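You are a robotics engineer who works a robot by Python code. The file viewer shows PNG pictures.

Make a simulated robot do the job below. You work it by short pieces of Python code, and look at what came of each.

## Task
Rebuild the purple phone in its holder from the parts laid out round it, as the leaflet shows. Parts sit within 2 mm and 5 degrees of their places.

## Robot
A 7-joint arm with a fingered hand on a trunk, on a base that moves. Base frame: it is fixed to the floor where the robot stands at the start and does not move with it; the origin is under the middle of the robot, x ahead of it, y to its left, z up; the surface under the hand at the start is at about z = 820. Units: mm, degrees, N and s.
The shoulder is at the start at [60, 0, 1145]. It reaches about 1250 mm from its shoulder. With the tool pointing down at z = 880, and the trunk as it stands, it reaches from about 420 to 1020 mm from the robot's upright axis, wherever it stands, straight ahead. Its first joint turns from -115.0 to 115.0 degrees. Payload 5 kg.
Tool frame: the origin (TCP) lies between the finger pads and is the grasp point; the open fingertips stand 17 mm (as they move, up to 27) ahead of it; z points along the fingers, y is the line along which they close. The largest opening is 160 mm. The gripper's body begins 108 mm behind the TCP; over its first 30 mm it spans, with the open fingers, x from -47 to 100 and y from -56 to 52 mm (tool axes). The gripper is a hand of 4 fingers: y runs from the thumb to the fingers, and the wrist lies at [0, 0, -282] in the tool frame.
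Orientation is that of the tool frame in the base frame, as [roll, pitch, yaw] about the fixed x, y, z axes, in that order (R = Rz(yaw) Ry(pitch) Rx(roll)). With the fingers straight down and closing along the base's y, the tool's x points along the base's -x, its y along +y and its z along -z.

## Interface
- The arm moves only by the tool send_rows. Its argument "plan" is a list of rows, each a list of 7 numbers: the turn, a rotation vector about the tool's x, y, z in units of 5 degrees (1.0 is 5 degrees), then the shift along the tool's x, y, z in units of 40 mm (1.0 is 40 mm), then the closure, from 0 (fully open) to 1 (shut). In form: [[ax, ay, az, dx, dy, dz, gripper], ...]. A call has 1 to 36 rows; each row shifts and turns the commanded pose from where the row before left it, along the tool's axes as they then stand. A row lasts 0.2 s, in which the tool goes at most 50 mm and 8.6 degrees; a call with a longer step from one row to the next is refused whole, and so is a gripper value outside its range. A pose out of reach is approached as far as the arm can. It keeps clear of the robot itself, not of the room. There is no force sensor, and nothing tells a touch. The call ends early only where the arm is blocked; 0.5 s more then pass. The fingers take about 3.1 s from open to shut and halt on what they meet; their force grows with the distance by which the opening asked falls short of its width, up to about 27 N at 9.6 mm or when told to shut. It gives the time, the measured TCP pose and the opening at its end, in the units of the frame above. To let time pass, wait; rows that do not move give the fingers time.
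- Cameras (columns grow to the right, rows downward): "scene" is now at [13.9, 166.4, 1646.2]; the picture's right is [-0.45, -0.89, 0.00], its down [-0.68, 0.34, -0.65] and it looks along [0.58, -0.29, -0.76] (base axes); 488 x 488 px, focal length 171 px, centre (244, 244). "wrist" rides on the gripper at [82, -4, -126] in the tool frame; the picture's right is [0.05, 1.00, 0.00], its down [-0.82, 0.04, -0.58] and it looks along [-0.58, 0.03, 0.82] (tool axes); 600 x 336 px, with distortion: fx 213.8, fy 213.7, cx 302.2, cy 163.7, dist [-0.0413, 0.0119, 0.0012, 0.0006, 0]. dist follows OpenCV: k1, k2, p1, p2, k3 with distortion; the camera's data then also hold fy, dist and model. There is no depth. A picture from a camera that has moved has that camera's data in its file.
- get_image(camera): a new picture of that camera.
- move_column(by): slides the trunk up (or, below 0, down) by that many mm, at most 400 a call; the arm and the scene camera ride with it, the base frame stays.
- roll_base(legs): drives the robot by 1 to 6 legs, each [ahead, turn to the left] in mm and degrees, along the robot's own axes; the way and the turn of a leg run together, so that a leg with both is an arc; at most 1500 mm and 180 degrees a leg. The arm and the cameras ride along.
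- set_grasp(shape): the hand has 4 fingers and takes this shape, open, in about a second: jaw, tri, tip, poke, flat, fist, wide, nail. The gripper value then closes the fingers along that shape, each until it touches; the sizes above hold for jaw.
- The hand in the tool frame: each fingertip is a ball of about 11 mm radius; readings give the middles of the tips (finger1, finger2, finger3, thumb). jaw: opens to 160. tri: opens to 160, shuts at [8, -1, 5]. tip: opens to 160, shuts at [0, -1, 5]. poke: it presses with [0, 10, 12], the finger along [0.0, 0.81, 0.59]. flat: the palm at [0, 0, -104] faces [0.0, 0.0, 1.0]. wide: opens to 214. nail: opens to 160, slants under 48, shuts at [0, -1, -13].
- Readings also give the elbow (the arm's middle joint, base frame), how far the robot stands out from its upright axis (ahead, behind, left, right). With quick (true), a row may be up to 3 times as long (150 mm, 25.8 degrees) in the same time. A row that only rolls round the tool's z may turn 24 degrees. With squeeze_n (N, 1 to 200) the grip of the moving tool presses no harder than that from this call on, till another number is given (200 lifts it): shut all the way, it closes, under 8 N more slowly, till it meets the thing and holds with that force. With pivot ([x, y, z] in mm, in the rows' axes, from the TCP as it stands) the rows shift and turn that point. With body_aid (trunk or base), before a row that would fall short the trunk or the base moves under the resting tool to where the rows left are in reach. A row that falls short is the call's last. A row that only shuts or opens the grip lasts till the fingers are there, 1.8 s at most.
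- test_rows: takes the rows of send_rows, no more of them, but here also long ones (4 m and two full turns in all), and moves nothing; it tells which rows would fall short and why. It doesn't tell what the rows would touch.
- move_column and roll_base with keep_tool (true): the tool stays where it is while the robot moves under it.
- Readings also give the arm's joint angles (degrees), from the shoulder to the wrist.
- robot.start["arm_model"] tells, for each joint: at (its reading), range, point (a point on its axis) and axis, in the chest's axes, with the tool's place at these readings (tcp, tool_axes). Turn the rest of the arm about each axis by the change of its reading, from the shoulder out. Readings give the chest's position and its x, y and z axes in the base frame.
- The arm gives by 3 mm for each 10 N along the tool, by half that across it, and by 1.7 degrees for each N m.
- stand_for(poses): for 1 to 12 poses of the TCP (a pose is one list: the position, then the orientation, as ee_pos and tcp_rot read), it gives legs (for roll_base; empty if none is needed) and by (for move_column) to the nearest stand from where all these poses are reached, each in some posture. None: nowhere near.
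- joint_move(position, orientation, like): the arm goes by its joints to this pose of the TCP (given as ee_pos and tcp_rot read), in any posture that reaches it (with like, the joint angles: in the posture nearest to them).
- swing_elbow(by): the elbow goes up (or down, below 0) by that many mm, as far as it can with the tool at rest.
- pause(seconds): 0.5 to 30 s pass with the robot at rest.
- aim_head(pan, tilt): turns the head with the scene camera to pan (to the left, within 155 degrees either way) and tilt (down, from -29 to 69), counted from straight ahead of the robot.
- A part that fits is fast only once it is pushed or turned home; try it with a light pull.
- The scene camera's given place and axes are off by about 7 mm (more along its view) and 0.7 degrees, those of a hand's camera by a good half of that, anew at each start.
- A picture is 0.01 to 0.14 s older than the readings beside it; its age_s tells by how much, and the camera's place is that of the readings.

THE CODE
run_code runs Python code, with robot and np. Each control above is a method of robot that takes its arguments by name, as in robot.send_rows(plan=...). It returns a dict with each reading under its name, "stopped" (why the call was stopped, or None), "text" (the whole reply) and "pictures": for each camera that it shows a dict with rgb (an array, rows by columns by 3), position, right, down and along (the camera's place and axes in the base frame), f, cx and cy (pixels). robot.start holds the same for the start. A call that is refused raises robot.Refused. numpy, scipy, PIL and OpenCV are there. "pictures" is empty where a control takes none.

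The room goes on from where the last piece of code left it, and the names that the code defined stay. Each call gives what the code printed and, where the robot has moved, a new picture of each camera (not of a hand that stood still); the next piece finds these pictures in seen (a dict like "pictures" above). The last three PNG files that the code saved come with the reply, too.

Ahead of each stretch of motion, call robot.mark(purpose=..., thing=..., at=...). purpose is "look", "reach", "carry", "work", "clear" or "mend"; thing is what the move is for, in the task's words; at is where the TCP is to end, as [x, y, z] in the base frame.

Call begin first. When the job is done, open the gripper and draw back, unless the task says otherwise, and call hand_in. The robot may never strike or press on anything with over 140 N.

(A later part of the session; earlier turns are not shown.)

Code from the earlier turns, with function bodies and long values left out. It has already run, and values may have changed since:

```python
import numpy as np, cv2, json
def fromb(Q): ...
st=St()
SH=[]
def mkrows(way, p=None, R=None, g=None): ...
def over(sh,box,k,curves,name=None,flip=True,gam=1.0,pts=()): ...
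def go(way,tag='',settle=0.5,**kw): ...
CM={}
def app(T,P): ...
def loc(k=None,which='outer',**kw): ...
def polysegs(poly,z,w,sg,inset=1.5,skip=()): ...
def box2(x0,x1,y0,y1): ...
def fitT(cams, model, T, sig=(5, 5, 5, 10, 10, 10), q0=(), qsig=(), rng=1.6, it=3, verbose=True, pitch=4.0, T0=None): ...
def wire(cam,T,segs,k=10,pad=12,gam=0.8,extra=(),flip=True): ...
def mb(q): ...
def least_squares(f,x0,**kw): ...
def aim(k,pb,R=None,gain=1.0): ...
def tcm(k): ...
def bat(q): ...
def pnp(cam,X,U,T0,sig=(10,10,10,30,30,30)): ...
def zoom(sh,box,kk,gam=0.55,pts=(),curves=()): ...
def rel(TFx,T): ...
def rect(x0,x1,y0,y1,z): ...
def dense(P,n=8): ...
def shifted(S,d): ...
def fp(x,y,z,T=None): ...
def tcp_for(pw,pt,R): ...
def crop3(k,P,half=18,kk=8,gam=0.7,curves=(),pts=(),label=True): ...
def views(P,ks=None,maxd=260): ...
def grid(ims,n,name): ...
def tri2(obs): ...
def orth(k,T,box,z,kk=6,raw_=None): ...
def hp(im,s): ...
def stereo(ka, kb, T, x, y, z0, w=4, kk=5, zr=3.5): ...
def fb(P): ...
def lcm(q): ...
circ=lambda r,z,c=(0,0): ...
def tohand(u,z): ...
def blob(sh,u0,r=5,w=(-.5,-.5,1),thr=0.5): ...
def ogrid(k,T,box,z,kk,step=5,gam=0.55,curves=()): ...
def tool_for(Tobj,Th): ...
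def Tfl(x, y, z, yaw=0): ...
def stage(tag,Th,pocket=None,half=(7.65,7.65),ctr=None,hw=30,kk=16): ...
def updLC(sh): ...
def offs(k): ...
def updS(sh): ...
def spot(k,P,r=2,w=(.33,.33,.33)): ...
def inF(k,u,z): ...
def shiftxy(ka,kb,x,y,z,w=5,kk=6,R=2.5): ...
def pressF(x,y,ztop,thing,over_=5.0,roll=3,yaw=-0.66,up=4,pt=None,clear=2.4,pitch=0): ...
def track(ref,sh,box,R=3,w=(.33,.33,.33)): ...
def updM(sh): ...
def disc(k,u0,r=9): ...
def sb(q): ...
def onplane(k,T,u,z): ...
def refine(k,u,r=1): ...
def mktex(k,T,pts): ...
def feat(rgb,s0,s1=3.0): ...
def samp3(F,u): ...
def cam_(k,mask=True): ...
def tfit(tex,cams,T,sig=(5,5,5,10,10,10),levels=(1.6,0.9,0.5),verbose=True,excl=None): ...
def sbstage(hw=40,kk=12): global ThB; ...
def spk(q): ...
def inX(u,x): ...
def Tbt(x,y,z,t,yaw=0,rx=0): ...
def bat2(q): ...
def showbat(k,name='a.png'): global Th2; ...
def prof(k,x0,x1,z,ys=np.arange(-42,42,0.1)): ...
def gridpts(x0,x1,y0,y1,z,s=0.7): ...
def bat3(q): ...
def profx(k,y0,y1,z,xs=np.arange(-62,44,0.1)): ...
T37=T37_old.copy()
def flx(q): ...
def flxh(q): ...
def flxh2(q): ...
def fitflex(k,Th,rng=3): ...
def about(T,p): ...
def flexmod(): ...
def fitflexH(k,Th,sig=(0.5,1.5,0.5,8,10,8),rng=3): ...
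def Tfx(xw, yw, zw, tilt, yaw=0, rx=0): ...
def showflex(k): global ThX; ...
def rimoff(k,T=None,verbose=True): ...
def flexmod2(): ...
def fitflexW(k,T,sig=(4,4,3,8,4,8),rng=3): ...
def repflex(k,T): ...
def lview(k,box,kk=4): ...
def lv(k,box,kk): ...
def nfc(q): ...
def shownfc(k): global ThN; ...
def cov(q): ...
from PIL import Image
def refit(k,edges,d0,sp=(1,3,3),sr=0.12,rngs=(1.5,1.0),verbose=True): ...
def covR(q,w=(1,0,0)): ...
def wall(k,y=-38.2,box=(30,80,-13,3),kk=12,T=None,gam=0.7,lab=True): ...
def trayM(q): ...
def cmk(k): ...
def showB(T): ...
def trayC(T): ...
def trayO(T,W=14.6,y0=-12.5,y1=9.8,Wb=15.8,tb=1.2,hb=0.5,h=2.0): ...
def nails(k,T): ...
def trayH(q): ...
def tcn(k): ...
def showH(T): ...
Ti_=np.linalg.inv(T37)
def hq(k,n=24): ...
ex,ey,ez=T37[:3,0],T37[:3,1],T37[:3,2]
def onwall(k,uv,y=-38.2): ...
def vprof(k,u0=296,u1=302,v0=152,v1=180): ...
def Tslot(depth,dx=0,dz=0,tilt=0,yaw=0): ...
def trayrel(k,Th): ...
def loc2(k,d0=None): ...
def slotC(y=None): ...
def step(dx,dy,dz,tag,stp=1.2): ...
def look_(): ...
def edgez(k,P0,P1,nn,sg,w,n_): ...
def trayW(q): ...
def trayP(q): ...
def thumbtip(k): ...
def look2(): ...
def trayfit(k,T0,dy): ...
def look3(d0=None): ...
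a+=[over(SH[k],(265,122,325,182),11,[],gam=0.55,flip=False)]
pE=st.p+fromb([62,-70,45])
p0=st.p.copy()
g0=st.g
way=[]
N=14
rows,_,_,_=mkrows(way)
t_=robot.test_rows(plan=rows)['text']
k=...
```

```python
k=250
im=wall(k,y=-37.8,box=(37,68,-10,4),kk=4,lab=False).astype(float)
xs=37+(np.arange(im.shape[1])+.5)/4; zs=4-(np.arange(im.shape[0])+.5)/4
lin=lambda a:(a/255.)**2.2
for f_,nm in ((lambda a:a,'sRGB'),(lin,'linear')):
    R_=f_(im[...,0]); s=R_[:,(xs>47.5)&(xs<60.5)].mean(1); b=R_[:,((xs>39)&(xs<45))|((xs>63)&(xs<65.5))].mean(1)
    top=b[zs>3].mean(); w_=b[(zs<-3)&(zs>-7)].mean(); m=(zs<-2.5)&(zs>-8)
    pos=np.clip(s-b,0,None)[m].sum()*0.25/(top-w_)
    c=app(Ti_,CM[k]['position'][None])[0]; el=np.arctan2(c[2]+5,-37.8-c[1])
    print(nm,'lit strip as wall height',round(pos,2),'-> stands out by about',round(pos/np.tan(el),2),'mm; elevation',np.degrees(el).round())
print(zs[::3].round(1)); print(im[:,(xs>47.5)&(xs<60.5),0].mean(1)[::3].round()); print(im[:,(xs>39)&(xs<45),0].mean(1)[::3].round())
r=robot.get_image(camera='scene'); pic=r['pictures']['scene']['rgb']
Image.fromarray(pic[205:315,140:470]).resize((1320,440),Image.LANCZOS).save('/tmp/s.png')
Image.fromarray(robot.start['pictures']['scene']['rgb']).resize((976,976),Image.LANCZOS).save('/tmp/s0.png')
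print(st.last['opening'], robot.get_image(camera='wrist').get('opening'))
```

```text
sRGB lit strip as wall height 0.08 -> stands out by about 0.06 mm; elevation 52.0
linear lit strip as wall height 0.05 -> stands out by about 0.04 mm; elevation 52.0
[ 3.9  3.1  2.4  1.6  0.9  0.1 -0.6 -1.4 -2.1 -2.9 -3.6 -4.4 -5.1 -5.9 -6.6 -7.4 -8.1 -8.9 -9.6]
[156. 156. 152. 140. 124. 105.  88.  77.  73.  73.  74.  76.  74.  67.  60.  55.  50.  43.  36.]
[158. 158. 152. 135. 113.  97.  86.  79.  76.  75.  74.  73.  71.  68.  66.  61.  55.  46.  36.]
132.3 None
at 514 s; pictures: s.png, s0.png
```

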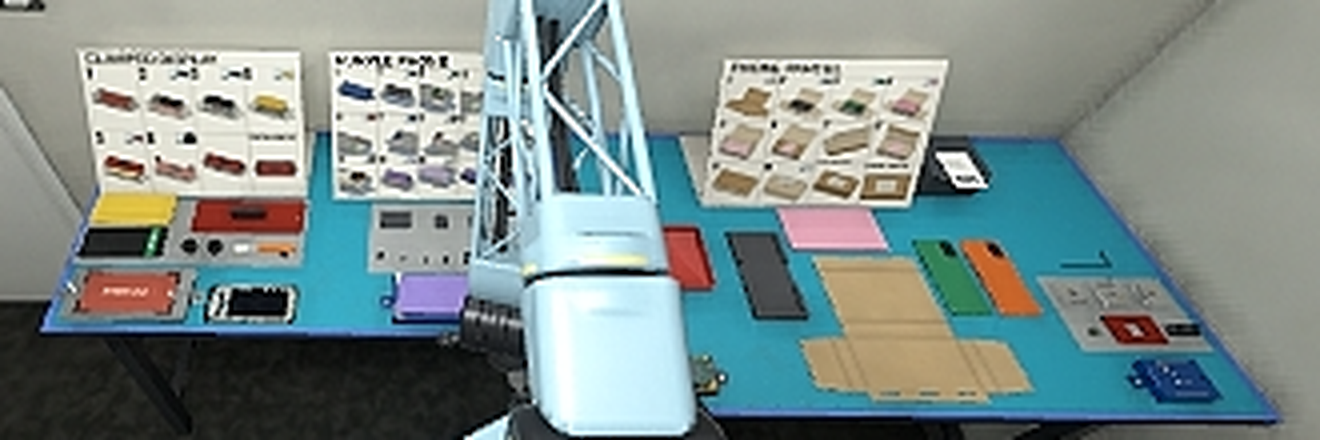

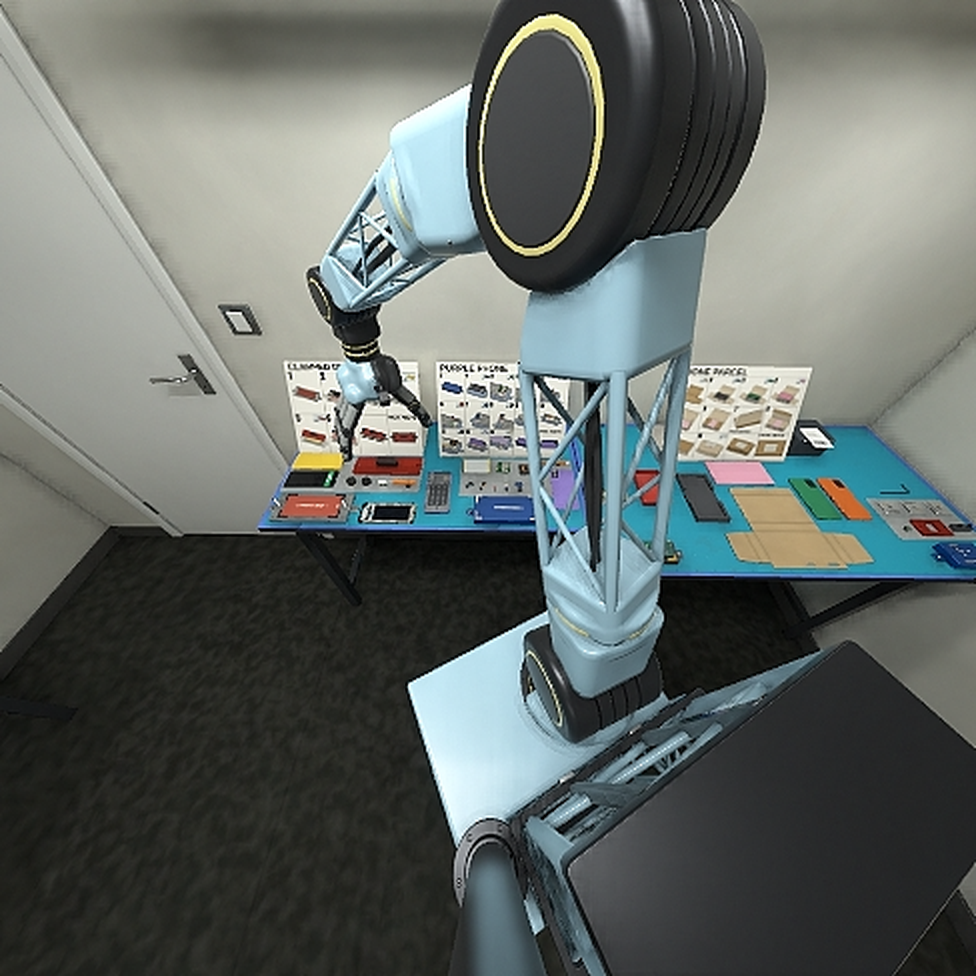

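Request:
hand_in()

```text
Handed in.
```

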